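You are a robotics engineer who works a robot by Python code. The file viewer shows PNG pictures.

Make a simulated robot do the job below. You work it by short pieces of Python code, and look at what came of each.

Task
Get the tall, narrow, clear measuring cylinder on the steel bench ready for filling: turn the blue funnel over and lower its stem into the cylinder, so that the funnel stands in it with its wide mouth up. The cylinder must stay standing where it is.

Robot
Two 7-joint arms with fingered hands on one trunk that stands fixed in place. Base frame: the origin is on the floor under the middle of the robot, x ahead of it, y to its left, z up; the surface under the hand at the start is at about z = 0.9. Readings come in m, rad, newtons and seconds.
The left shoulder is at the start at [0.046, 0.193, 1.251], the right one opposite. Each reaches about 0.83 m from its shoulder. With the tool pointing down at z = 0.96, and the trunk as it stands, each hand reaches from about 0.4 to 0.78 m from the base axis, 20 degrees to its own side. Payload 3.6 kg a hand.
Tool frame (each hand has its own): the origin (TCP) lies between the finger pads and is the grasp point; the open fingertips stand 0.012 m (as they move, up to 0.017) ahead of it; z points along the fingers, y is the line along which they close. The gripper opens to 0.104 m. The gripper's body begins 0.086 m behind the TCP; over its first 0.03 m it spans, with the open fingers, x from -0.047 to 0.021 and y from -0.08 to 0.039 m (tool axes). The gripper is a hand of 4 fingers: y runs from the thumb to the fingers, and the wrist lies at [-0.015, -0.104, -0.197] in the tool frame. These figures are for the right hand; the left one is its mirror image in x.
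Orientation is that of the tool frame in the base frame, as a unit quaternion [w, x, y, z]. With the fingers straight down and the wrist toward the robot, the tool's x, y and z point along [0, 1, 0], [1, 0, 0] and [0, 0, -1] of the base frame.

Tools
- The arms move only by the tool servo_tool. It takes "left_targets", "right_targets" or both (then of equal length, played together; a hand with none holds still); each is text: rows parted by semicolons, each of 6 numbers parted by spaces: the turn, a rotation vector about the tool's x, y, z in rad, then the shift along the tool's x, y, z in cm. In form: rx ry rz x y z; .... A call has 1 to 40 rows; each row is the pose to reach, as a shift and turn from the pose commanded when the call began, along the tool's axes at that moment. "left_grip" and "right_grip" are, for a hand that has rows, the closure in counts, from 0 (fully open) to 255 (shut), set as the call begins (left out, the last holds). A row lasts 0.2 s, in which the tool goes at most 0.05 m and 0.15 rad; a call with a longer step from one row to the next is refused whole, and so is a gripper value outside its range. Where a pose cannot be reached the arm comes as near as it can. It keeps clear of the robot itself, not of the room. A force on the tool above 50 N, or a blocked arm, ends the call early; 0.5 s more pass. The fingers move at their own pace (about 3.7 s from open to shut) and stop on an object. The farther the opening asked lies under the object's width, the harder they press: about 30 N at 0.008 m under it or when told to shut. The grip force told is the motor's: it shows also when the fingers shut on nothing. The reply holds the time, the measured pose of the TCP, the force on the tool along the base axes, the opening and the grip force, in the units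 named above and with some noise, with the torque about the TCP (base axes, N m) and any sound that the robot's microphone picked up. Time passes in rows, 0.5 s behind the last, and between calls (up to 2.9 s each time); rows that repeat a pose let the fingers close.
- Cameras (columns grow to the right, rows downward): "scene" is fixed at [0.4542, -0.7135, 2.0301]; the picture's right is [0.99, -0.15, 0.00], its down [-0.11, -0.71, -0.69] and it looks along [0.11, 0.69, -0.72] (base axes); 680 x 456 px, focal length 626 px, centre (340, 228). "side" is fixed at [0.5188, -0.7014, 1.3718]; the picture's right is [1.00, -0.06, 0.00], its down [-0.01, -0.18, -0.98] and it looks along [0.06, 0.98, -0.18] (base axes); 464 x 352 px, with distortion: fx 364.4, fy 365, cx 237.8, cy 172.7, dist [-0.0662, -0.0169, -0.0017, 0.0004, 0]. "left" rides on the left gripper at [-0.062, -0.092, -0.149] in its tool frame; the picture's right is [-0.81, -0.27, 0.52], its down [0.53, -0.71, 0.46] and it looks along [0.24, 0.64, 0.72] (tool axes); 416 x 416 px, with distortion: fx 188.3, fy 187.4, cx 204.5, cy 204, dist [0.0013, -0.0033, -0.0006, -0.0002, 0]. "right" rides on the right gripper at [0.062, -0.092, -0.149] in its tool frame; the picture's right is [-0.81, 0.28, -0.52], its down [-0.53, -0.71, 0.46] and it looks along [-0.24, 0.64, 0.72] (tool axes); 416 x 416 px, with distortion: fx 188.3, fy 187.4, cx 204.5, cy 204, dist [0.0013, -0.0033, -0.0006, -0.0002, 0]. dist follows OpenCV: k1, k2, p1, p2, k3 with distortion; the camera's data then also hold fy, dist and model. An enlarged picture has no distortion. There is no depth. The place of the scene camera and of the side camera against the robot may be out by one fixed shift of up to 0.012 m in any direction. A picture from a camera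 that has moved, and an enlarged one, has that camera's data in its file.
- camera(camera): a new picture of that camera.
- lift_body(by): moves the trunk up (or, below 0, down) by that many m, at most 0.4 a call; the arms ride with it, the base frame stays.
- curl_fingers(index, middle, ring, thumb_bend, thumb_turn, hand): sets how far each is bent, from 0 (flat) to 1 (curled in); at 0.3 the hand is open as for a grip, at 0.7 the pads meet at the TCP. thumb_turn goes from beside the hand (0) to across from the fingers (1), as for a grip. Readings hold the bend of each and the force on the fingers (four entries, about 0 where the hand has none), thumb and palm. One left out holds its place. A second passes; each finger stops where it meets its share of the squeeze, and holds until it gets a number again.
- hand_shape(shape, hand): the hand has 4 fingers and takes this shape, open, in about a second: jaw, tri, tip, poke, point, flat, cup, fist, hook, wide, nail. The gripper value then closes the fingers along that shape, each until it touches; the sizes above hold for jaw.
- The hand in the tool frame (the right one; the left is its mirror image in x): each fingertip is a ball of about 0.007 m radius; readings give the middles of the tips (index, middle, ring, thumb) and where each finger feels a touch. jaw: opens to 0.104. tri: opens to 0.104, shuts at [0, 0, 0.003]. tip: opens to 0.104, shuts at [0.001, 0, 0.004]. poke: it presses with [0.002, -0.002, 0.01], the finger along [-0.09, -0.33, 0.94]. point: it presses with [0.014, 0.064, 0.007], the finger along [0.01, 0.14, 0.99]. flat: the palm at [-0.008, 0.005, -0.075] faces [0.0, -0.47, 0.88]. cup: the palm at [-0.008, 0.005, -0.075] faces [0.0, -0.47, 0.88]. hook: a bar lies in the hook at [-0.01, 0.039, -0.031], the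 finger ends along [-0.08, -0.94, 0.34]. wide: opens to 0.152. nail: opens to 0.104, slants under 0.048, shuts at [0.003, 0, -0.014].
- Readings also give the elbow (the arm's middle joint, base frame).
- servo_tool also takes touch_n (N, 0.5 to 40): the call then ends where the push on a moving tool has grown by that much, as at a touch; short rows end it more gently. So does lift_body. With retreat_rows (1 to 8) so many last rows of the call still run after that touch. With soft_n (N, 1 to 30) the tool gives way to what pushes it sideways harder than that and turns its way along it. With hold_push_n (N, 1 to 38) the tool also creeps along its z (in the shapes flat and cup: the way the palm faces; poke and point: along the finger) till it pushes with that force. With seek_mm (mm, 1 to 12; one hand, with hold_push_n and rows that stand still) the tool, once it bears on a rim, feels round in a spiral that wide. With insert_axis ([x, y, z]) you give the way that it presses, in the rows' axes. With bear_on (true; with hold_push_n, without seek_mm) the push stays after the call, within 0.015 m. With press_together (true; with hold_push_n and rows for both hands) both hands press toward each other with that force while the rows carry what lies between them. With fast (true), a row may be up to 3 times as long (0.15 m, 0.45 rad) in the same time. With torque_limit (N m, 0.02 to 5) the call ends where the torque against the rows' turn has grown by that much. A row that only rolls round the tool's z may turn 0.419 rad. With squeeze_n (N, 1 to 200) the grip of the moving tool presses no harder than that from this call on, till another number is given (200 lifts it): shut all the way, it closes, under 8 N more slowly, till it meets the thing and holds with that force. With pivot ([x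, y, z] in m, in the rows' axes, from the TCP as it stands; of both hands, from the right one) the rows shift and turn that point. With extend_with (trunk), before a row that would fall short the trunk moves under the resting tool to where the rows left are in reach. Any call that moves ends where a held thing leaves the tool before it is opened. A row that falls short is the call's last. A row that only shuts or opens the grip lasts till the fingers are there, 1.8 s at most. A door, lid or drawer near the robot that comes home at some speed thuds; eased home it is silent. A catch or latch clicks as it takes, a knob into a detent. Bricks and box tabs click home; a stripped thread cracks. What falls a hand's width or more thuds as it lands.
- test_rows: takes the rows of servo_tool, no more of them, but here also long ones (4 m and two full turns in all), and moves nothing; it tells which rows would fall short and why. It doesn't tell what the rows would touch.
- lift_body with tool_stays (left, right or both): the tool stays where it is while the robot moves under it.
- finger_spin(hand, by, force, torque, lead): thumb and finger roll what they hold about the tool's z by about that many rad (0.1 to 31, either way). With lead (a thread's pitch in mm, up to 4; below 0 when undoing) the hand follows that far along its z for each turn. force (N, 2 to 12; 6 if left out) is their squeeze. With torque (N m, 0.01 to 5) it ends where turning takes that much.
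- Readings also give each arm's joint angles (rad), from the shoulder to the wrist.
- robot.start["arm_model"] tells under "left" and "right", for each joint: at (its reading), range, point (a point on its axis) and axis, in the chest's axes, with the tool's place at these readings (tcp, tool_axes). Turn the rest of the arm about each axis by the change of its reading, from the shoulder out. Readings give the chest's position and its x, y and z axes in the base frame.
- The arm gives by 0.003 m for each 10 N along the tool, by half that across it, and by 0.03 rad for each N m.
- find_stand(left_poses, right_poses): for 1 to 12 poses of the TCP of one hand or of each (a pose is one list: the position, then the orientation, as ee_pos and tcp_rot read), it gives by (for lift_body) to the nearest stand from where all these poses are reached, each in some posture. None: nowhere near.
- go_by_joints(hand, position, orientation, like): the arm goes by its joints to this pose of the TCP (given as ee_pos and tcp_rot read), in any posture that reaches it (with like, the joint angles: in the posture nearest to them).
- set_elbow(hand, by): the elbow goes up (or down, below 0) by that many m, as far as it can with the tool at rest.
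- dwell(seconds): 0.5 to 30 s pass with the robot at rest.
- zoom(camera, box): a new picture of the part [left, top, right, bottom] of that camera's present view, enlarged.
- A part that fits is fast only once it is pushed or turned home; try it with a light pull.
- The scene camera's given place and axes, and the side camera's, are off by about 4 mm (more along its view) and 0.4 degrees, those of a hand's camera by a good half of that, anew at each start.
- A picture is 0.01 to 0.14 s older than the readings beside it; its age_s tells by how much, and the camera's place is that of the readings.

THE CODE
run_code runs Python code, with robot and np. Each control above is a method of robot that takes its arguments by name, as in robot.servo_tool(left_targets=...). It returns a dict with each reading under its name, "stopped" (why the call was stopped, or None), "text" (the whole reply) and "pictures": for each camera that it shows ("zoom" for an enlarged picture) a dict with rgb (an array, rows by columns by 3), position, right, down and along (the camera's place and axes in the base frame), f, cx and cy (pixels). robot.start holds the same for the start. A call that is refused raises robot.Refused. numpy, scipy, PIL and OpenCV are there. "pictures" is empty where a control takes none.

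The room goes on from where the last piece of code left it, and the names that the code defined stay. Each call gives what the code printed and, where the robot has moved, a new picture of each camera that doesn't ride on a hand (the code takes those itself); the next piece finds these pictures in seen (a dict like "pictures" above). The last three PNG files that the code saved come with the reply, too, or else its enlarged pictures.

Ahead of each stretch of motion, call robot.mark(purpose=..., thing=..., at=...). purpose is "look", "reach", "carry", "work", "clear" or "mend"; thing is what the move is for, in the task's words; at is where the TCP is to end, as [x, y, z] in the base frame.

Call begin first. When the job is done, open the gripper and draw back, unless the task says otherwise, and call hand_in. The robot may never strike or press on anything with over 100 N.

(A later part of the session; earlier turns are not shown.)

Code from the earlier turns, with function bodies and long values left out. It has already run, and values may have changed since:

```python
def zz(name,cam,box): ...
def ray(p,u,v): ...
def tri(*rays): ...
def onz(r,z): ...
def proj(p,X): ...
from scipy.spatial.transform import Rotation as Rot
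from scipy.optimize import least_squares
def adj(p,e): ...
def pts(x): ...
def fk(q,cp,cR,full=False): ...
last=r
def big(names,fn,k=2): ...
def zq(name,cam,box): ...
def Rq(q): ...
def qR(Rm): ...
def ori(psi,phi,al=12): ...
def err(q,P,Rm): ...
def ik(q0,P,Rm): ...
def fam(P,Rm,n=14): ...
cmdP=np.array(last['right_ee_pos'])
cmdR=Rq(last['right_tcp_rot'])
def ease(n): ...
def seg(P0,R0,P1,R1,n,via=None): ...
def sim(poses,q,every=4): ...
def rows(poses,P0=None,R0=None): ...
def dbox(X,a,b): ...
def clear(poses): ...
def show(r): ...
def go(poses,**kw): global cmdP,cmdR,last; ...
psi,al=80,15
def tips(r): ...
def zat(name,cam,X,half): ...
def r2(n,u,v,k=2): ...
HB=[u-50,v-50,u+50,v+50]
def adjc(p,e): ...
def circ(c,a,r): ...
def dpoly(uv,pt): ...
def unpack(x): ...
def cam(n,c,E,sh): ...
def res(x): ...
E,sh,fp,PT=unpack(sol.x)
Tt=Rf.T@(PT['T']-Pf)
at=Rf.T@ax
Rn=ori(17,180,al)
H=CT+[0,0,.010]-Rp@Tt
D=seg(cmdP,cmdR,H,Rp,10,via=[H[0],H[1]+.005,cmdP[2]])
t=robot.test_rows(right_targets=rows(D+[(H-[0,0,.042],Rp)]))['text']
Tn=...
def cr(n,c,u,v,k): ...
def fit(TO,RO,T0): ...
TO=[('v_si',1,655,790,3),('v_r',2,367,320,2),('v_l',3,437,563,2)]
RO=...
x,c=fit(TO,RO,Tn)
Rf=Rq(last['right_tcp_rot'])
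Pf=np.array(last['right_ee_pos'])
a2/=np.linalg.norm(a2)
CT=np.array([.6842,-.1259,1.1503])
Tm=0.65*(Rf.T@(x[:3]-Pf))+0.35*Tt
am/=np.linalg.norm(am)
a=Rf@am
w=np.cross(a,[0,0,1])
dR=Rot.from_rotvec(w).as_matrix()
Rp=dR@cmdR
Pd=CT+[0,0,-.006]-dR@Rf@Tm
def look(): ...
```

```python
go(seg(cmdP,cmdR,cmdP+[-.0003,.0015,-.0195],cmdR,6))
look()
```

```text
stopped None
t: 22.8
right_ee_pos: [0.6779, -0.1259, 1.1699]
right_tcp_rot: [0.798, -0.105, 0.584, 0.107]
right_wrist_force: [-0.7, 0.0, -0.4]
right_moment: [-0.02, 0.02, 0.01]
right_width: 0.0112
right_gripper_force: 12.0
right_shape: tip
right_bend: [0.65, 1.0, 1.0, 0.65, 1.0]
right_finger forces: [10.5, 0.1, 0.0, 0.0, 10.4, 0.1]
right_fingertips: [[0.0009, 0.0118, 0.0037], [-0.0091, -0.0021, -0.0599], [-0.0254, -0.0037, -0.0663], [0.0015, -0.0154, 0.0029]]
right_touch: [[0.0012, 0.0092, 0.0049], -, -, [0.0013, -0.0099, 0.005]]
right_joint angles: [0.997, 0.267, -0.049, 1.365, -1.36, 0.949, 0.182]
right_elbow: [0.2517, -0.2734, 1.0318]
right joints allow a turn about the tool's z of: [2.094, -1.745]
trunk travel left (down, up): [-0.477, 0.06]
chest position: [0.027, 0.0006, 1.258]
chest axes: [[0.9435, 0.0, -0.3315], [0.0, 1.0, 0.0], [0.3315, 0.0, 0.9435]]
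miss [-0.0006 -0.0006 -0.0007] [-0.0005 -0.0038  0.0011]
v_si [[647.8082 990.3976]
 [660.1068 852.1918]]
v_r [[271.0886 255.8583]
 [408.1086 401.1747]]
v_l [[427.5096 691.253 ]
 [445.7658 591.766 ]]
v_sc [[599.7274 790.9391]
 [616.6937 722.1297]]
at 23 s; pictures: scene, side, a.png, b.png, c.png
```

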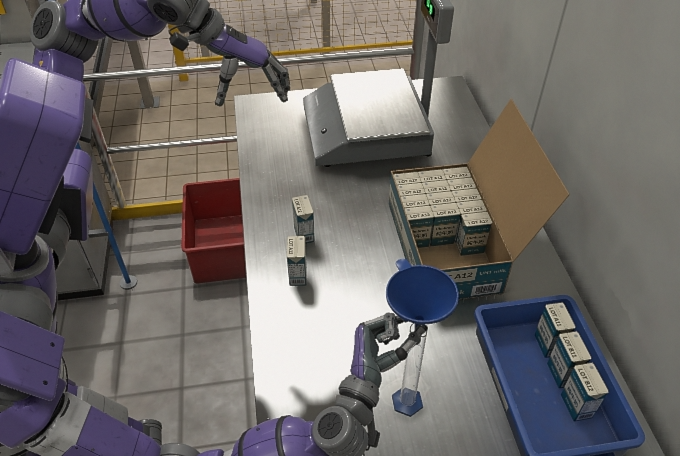

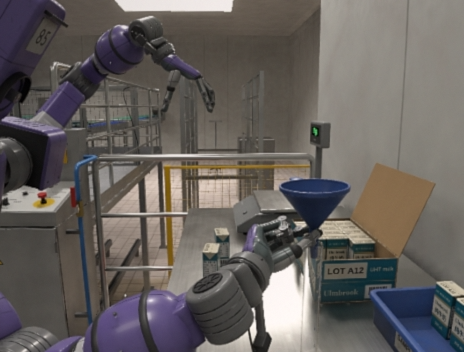

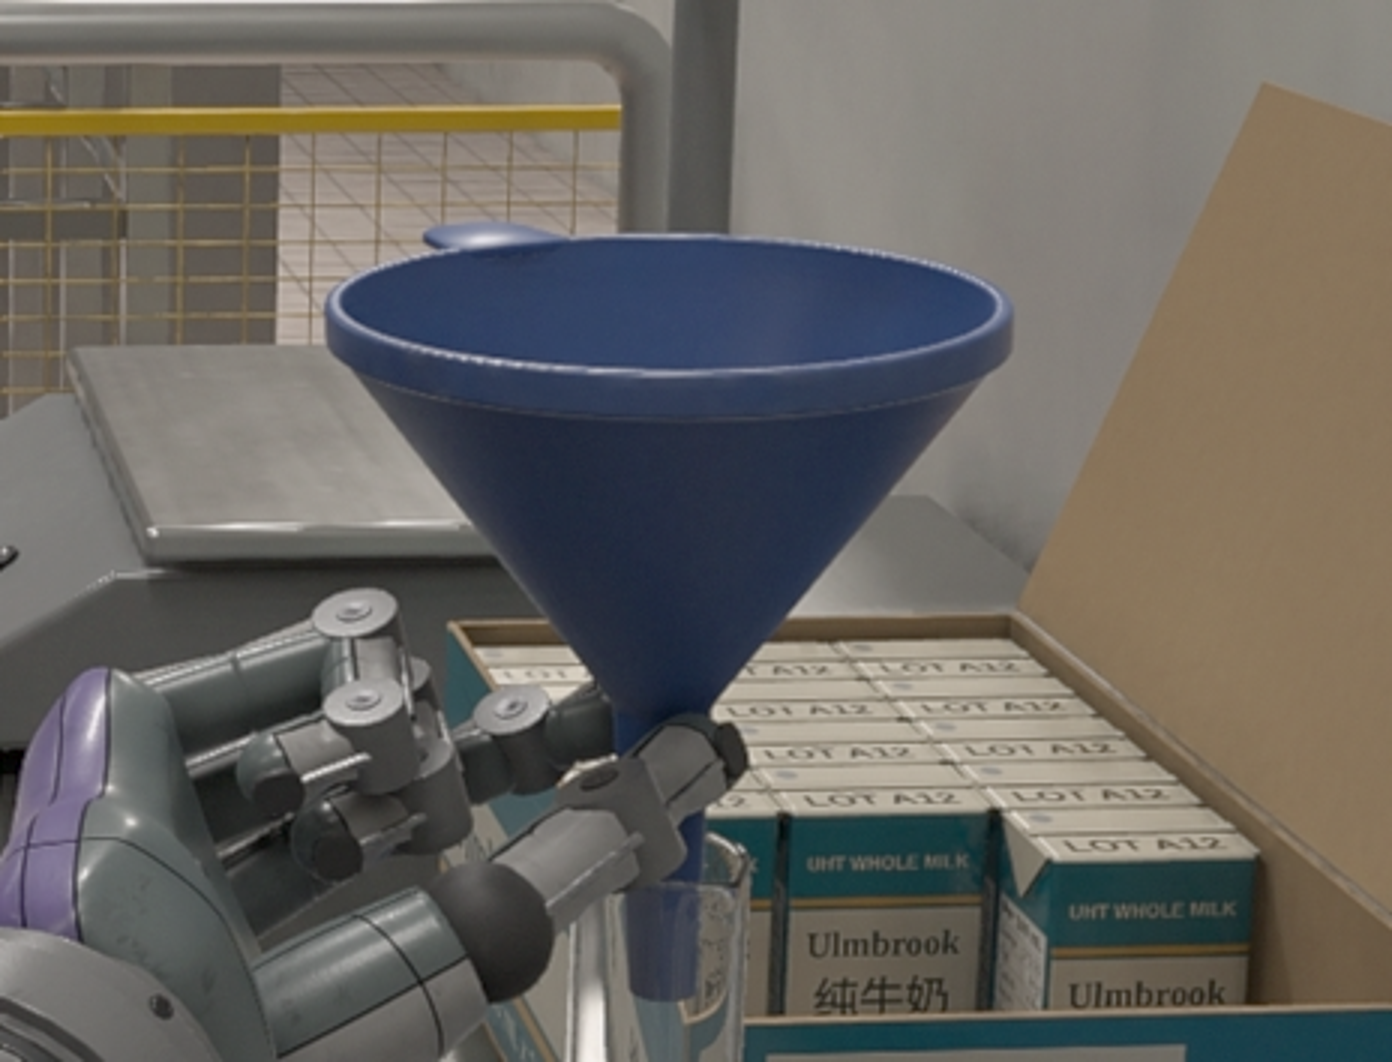

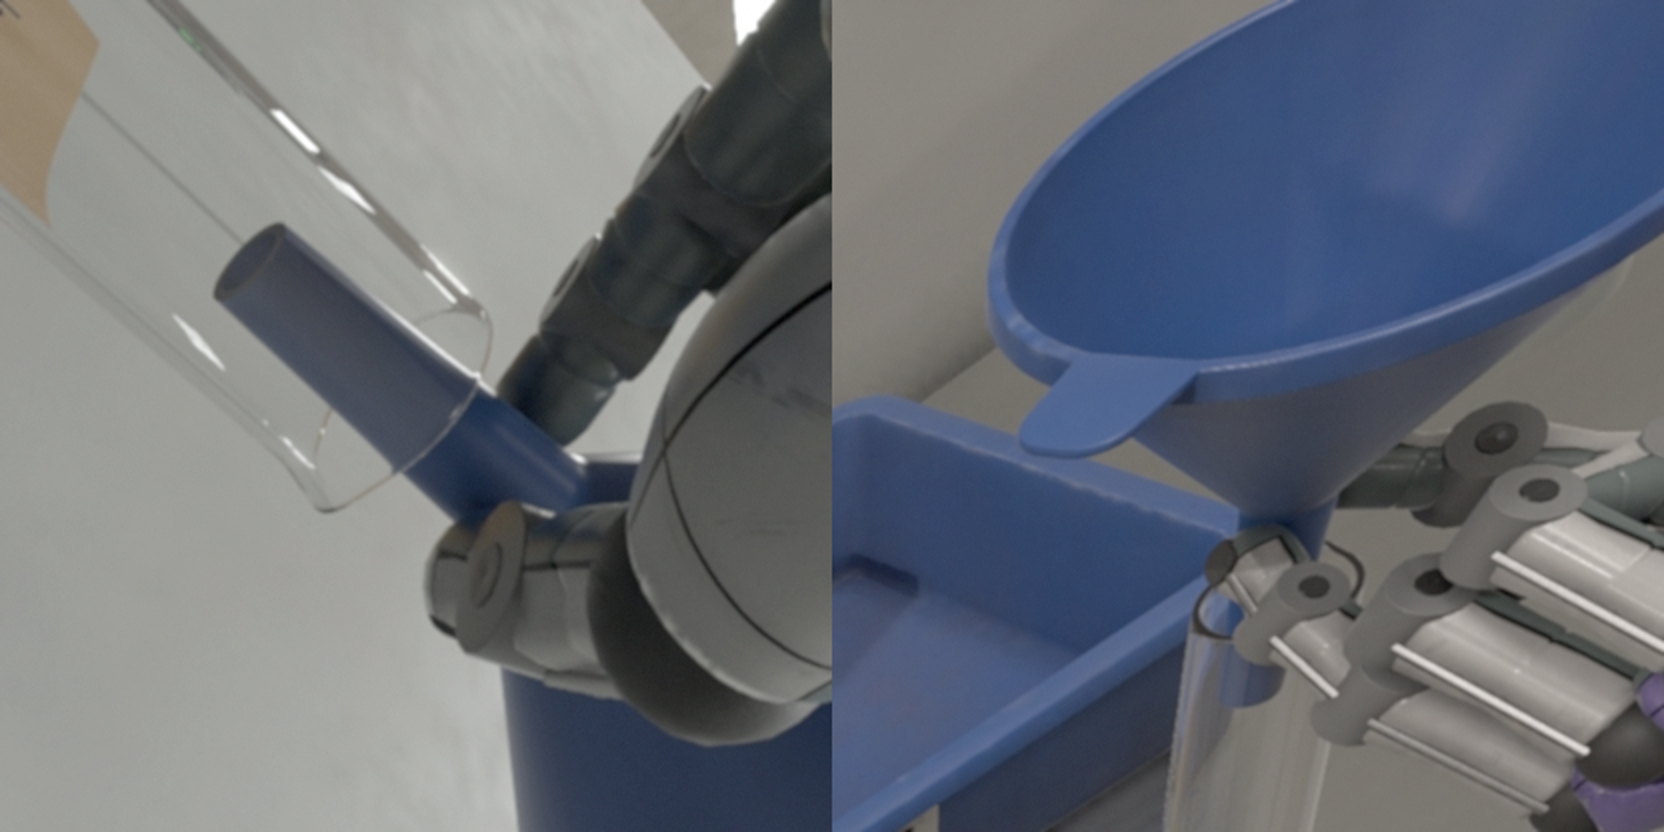

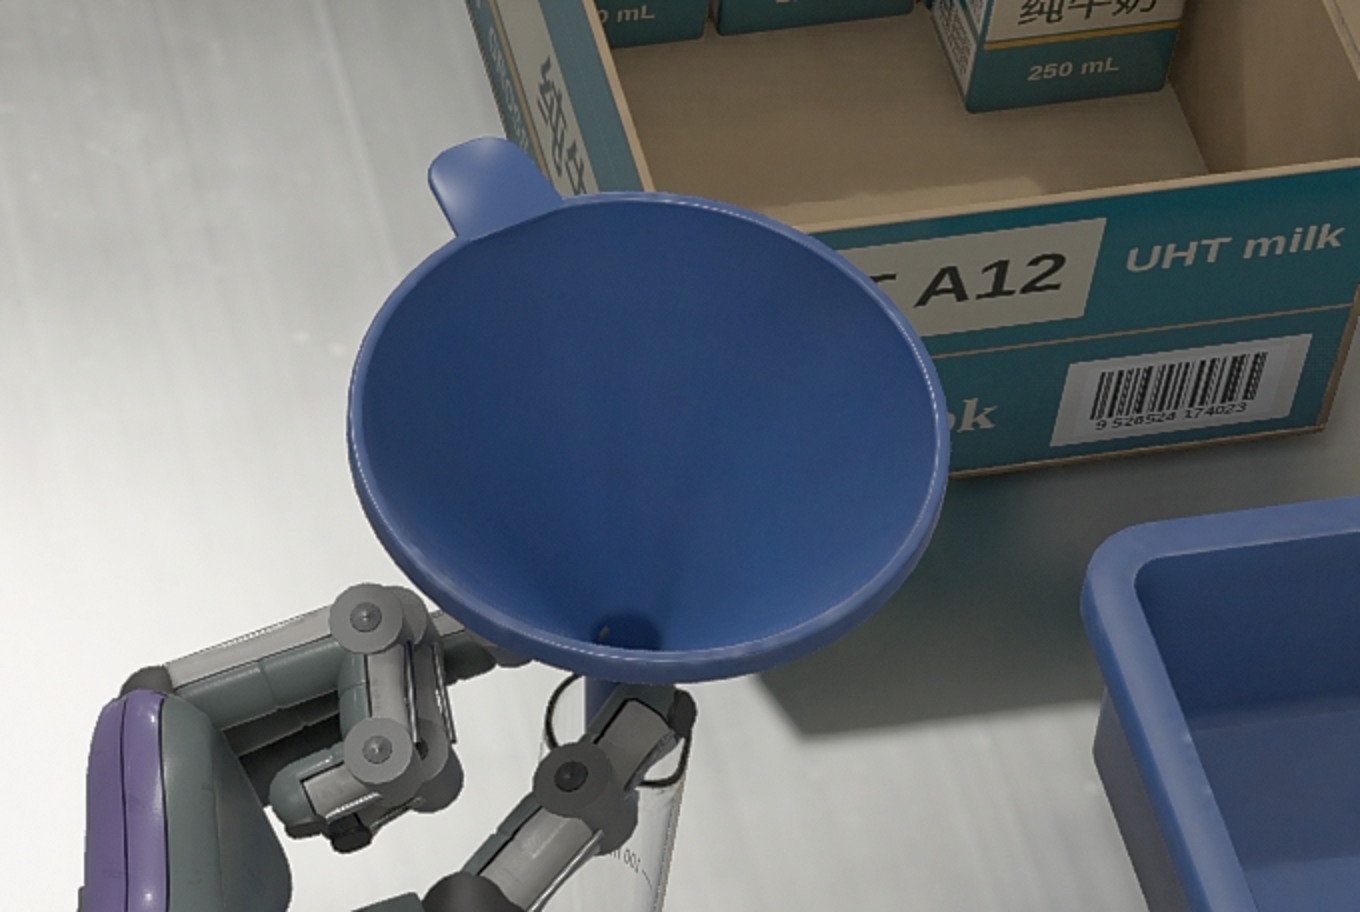

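```python
robot.mark(purpose='clear',thing='blue funnel',at=[.575,-.155,1.175])
r=robot.curl_fingers(index=0.34,thumb_bend=0.34,hand='right');last=r;show(r)
look()
```

```text
stopped None
t: 24.1
right_ee_pos: [0.6779, -0.1259, 1.1702]
right_tcp_rot: [0.798, -0.105, 0.584, 0.107]
right_wrist_force: [0.1, -0.2, -0.6]
right_mean force: [-0.13, -0.1, -0.27]
right_moment: [0.0, -0.02, 0.01]
right_width: 0.0749
right_gripper_force: 0.1
right_shape: fingers
right_bend: [0.45, 1.0, 1.0, 0.33, 1.0]
right_finger forces: [0.0, 0.0, 0.1, 0.0, 0.1, 0.0]
right_fingertips: [[-0.0035, 0.0372, 0.0062], [-0.0091, -0.0021, -0.0599], [-0.0254, -0.0037, -0.0663], [-0.0068, -0.0533, 0.0028]]
right_joint angles: [0.998, 0.267, -0.049, 1.365, -1.36, 0.949, 0.183]
right_elbow: [0.2517, -0.2734, 1.0318]
trunk travel left (down, up): [-0.477, 0.06]
chest position: [0.027, 0.0006, 1.258]
chest axes: [[0.9435, 0.0, -0.3315], [0.0, 1.0, 0.0], [0.3315, 0.0, 0.9435]]
v_si [[647.8728 988.7992]
 [660.1068 852.1918]]
v_r [[271.0484 255.7254]
 [406.4908 399.5516]]
v_l [[427.6723 690.0646]
 [445.7515 591.6209]]
v_sc [[599.8567 790.1217]
 [616.6937 722.1297]]
at 24 s; pictures: scene, side, a.png, b.png, c.png
```

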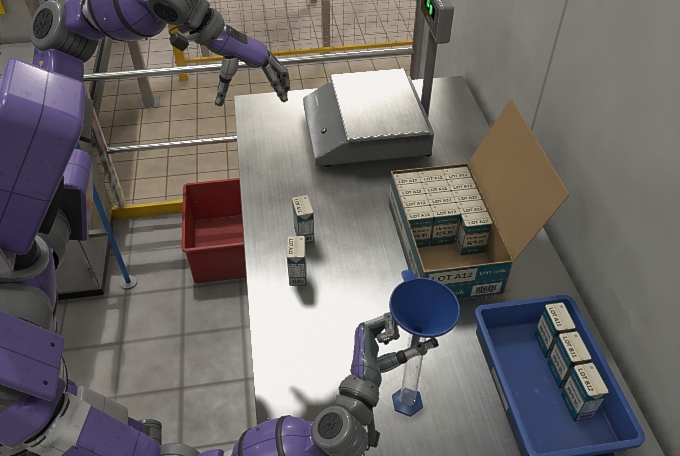

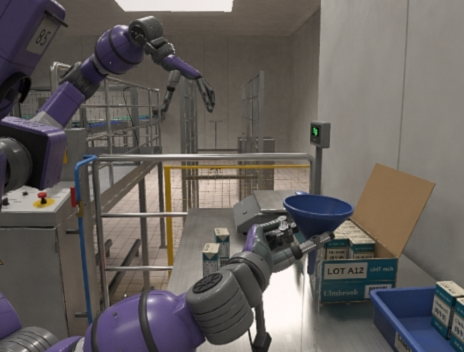

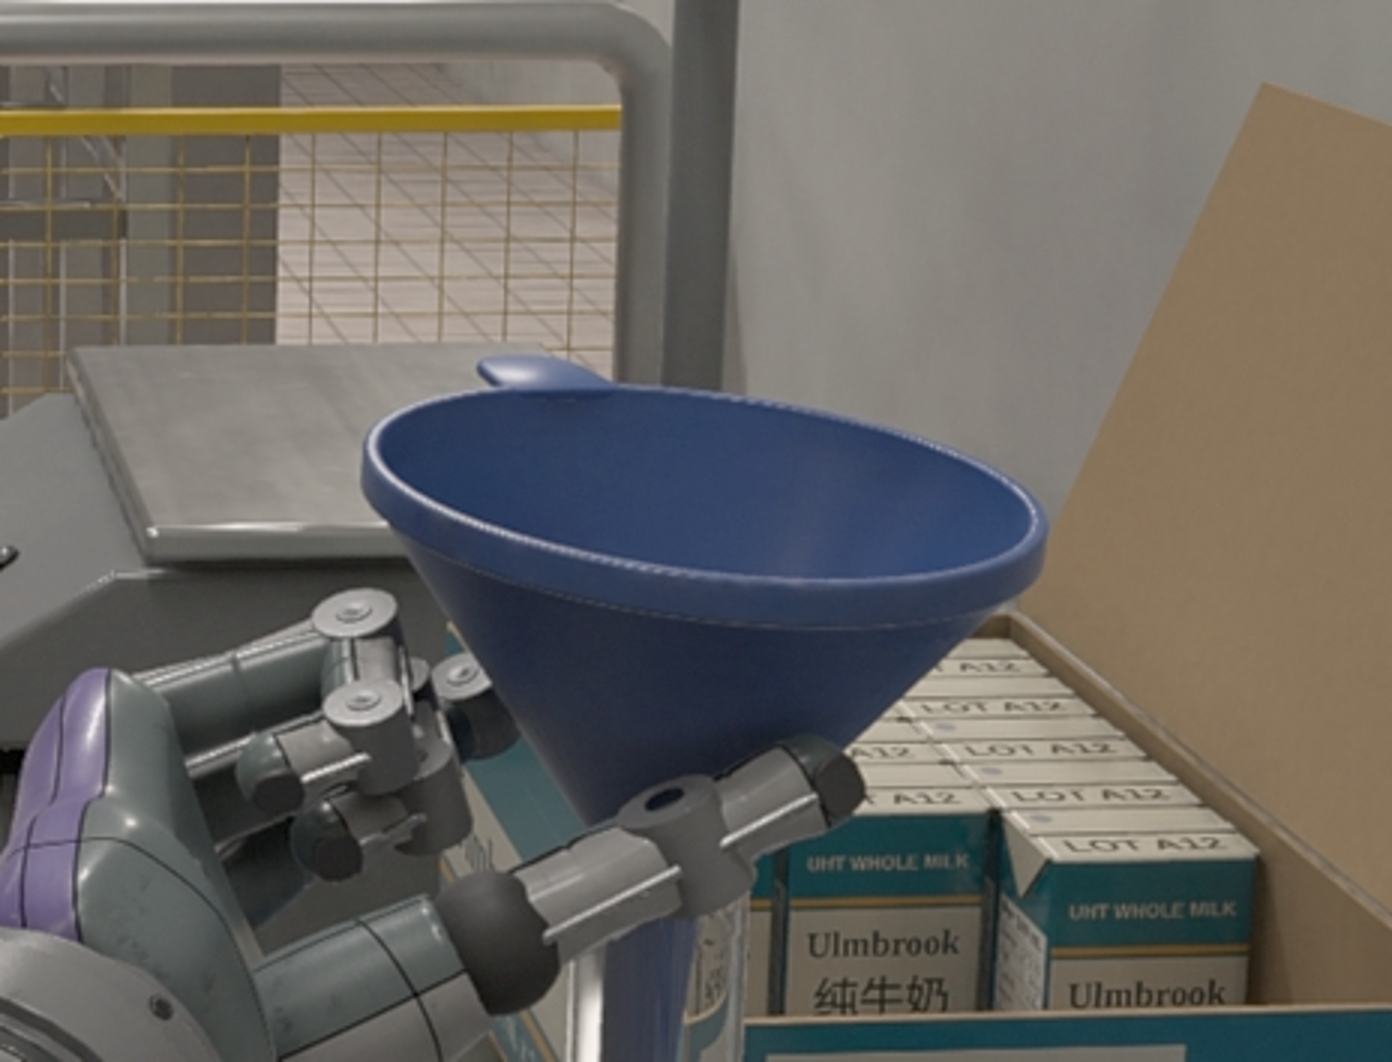

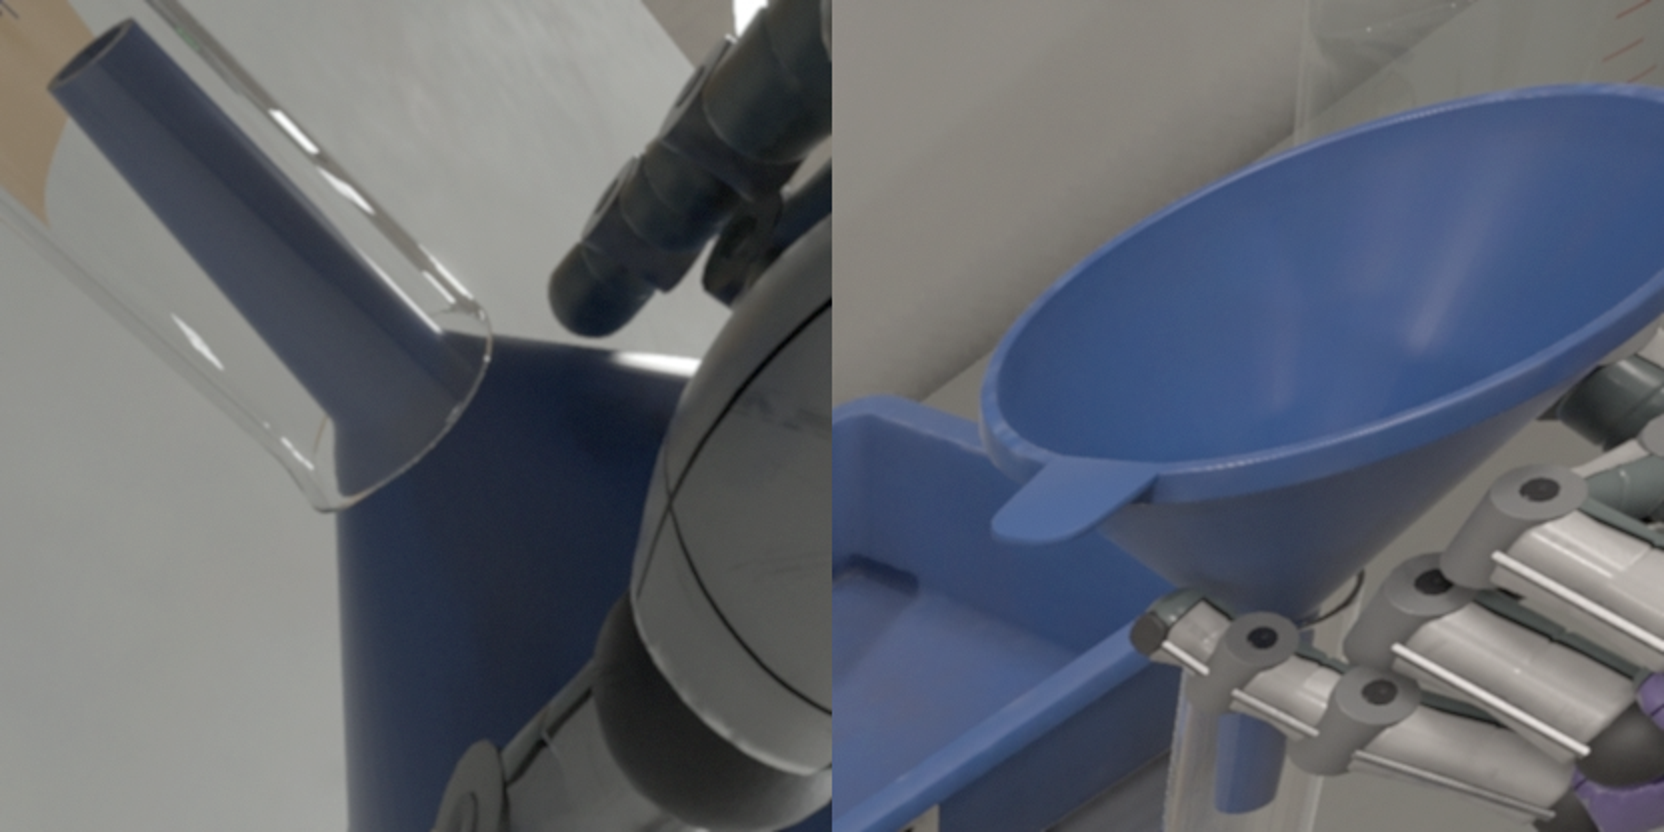

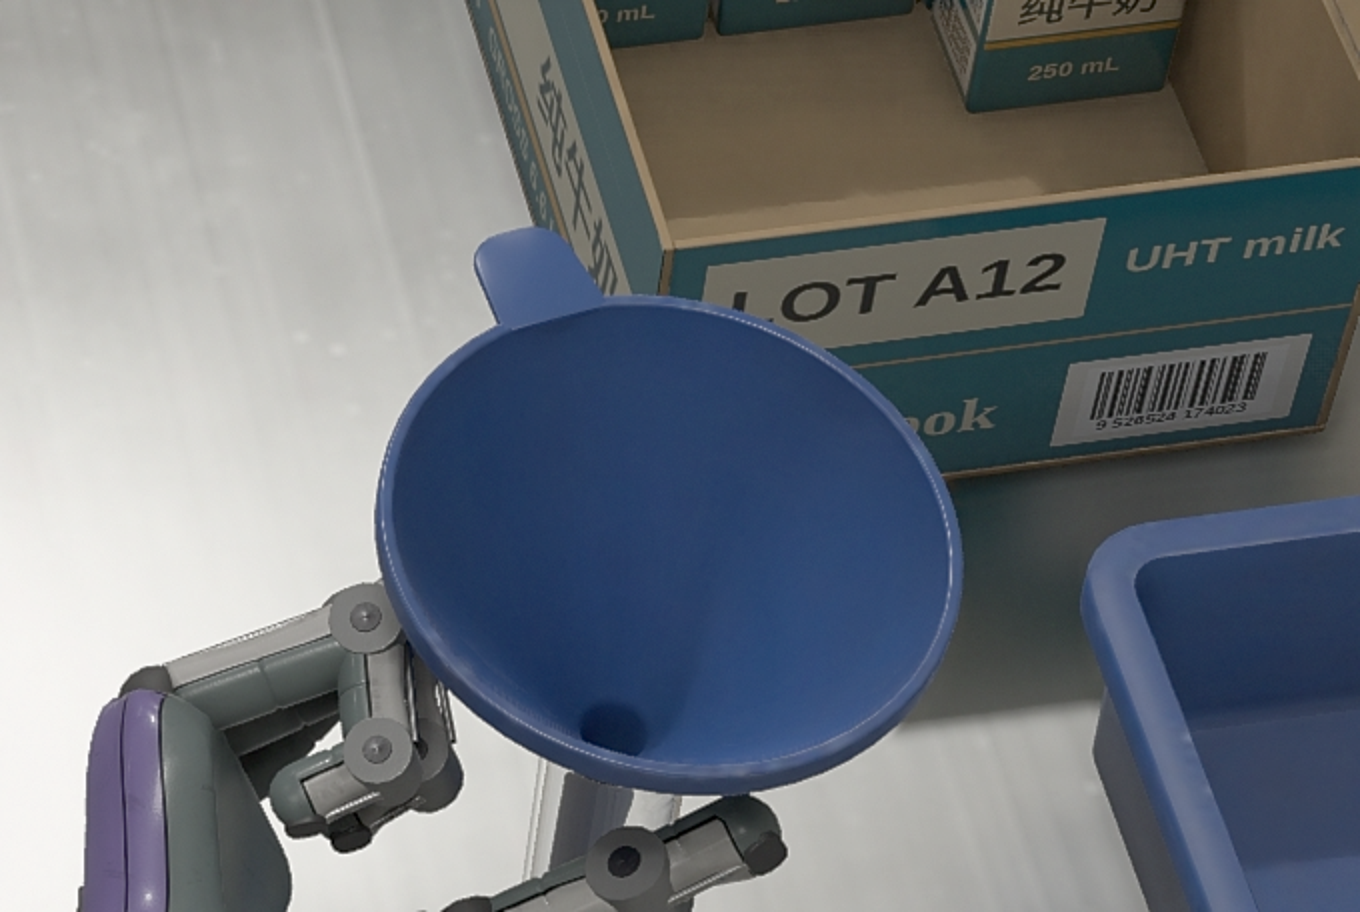

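```python
b=-cmdR[:,2].copy();b[2]=0;b/=np.linalg.norm(b)
Pe=cmdP+0.13*b+0.008*cmdR[:,1]+[0,0,.01]
Rr=seg(cmdP,cmdR,Pe,cmdR,10,via=cmdP+0.05*b+0.006*cmdR[:,1]+[0,0,-.012])
t=robot.test_rows(right_targets=rows(Rr))['text'];print(t,clear(Rr))
if t.startswith('every'):
    robot.mark(purpose='clear',thing='blue funnel',at=list(Pe))
    go(Rr)
    zq('e_sc','scene',[350,310,470,430]);big(['c_sc','e_sc'],'a.png',1)
    zat('e_si','side',CT+[0,0,0],80);big(['e_si'],'b.png',2)
    zat('e_r','right',CT,80);zat('e_l','left',CT-[0,0,.05],70);big(['e_r','e_l'],'c.png')
```

```text
every row is in reach
right fingertips at the last pose, as now bent (base frame): [[0.546, -0.12, 1.183], [0.497, -0.177, 1.172], [0.486, -0.182, 1.185], [0.569, -0.208, 1.19]] {'cyl': np.float64(0.017), 'milk': np.float64(0.307), 'box': np.float64(0.24), 'beaker': np.float64(0.002), 'table': np.float64(0.132), 'lhand': np.float64(0.34)}
stopped None
t: 26.6
right_ee_pos: [0.5514, -0.157, 1.1805]
right_tcp_rot: [0.797, -0.104, 0.585, 0.106]
right_wrist_force: [-0.2, 0.1, -0.3]
right_moment: [0.0, 0.02, 0.0]
right_width: 0.0872
right_gripper_force: 0.1
right_shape: fingers
right_bend: [0.36, 1.0, 1.0, 0.33, 1.0]
right_finger forces: [0.0, 0.1, 0.1, 0.0, 0.0, 0.0]
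right_fingertips: [[0.0061, 0.048, 0.0061], [-0.0091, -0.0021, -0.0599], [-0.0254, -0.0037, -0.0663], [-0.0079, -0.0534, 0.0032]]
right_joint angles: [0.625, 0.419, 0.091, 1.936, -1.367, 0.904, 0.456]
right_elbow: [0.1556, -0.3213, 0.987]
right joints allow a turn about the tool's z of: [1.92, -1.745]
trunk travel left (down, up): [-0.477, 0.06]
chest position: [0.0265, 0.0002, 1.2574]
chest axes: [[0.9431, 0.0, -0.3326], [0.0, 1.0, 0.0], [0.3326, 0.0, 0.9431]]
miss [-0.001   0.0003  0.0002] [-0.0005 -0.0011 -0.0017]
at 27 s; pictures: scene, side, a.png, b.png, c.png
```

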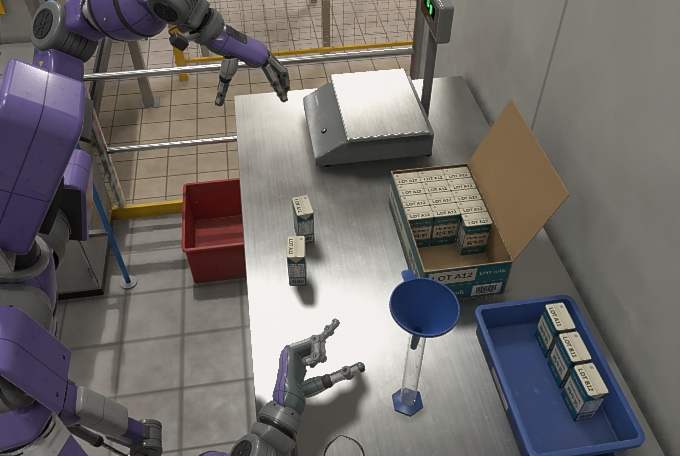

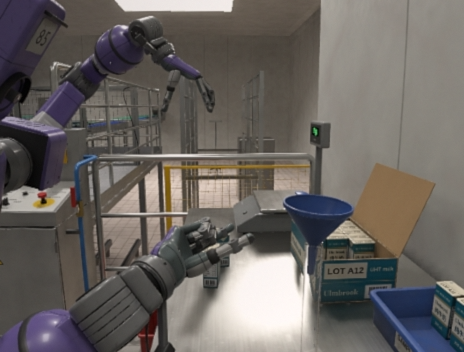

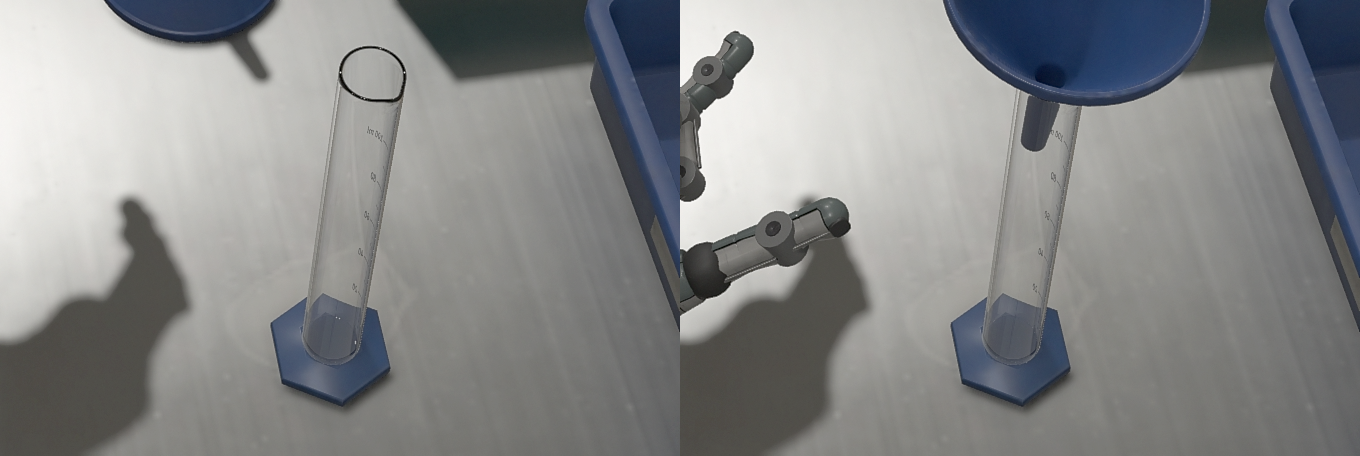

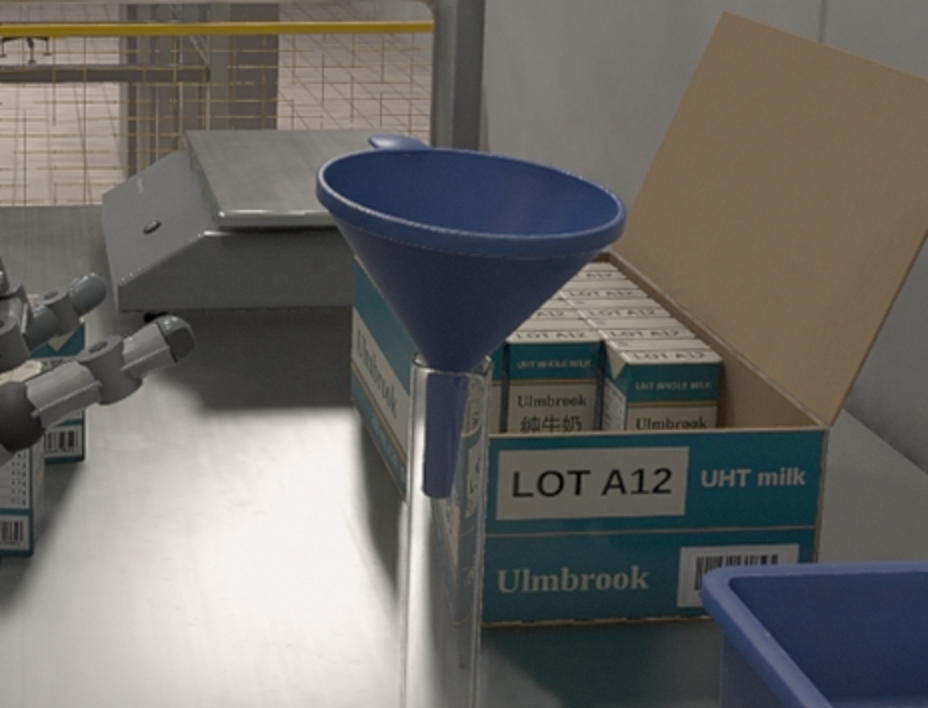

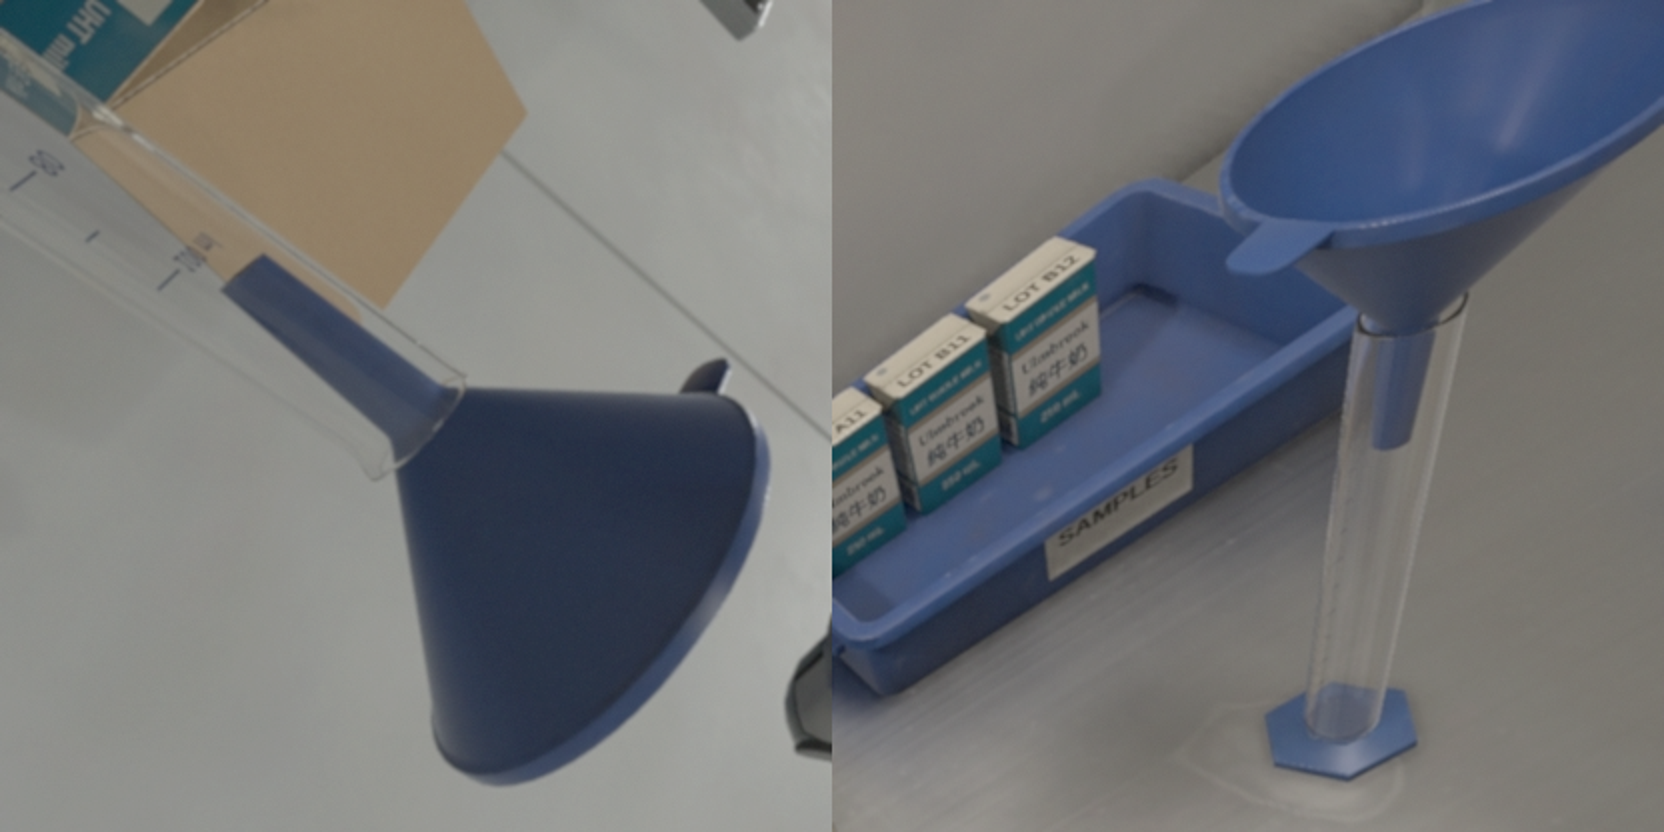

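```python
zq('low2','scene',[240,330,480,456]);big(['low','low2'],'a.png',1)
zq('milk2','scene',[255,185,355,295]);big(['milk','milk2'],'b.png',1)
print(np.degrees(fit([('e_si',1,436,494,2),('e_r',2,244,272,2),('e_l',3,559,441,2)],[('e_si',1,2,[(317,183),(430,149),(540,163),(626,210),(580,234),(500,236),(400,219)])],CT-[0,0,.058])[0][3:]))
```

```text
[ 3.0343 -1.5357]
at 27 s; pictures: a.png, b.png
```

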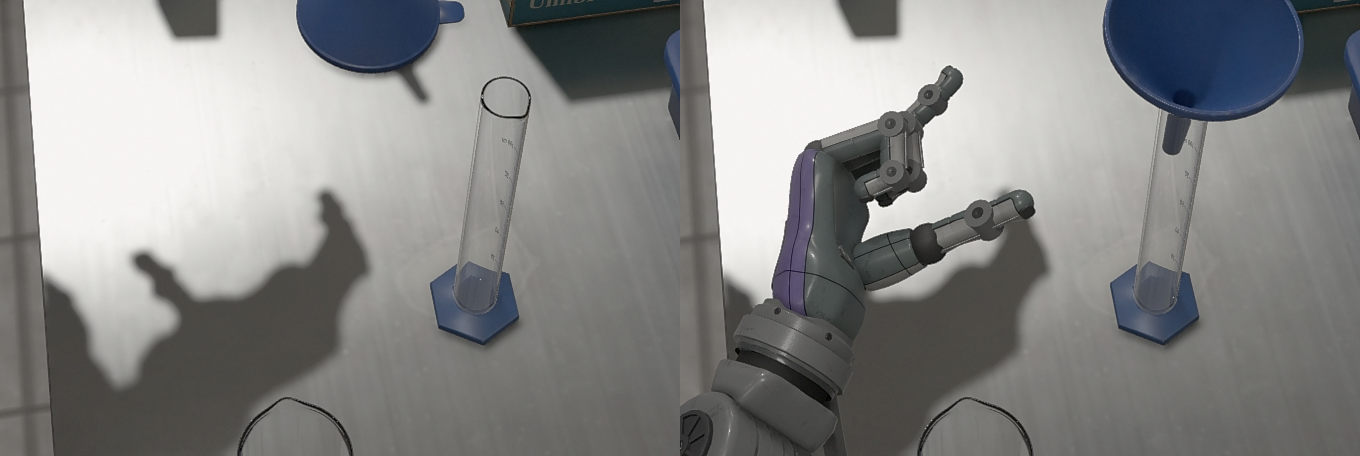

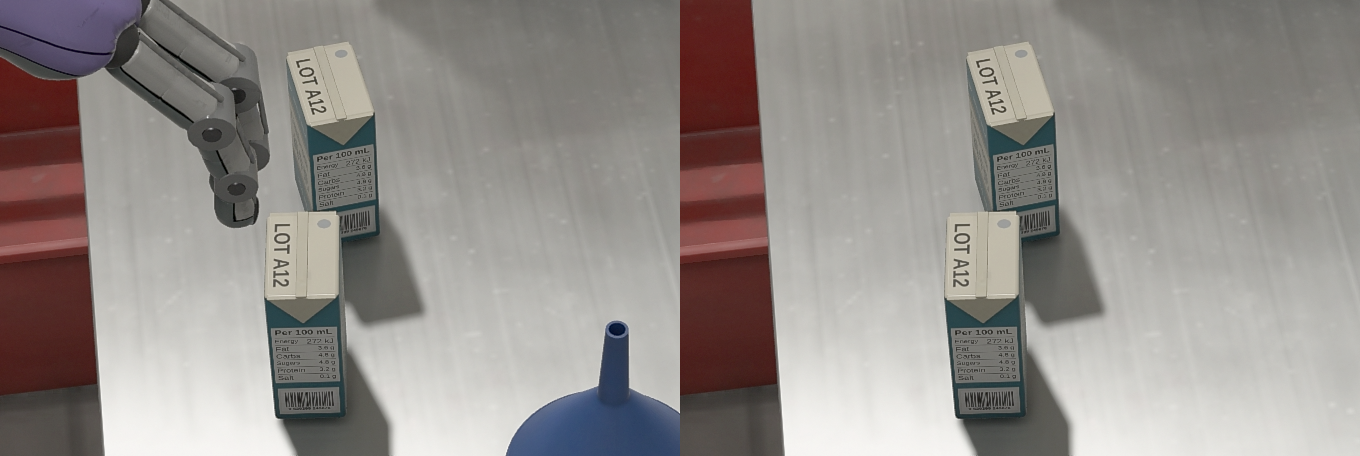

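Request:
hand_in()

```text
Handed in.
```

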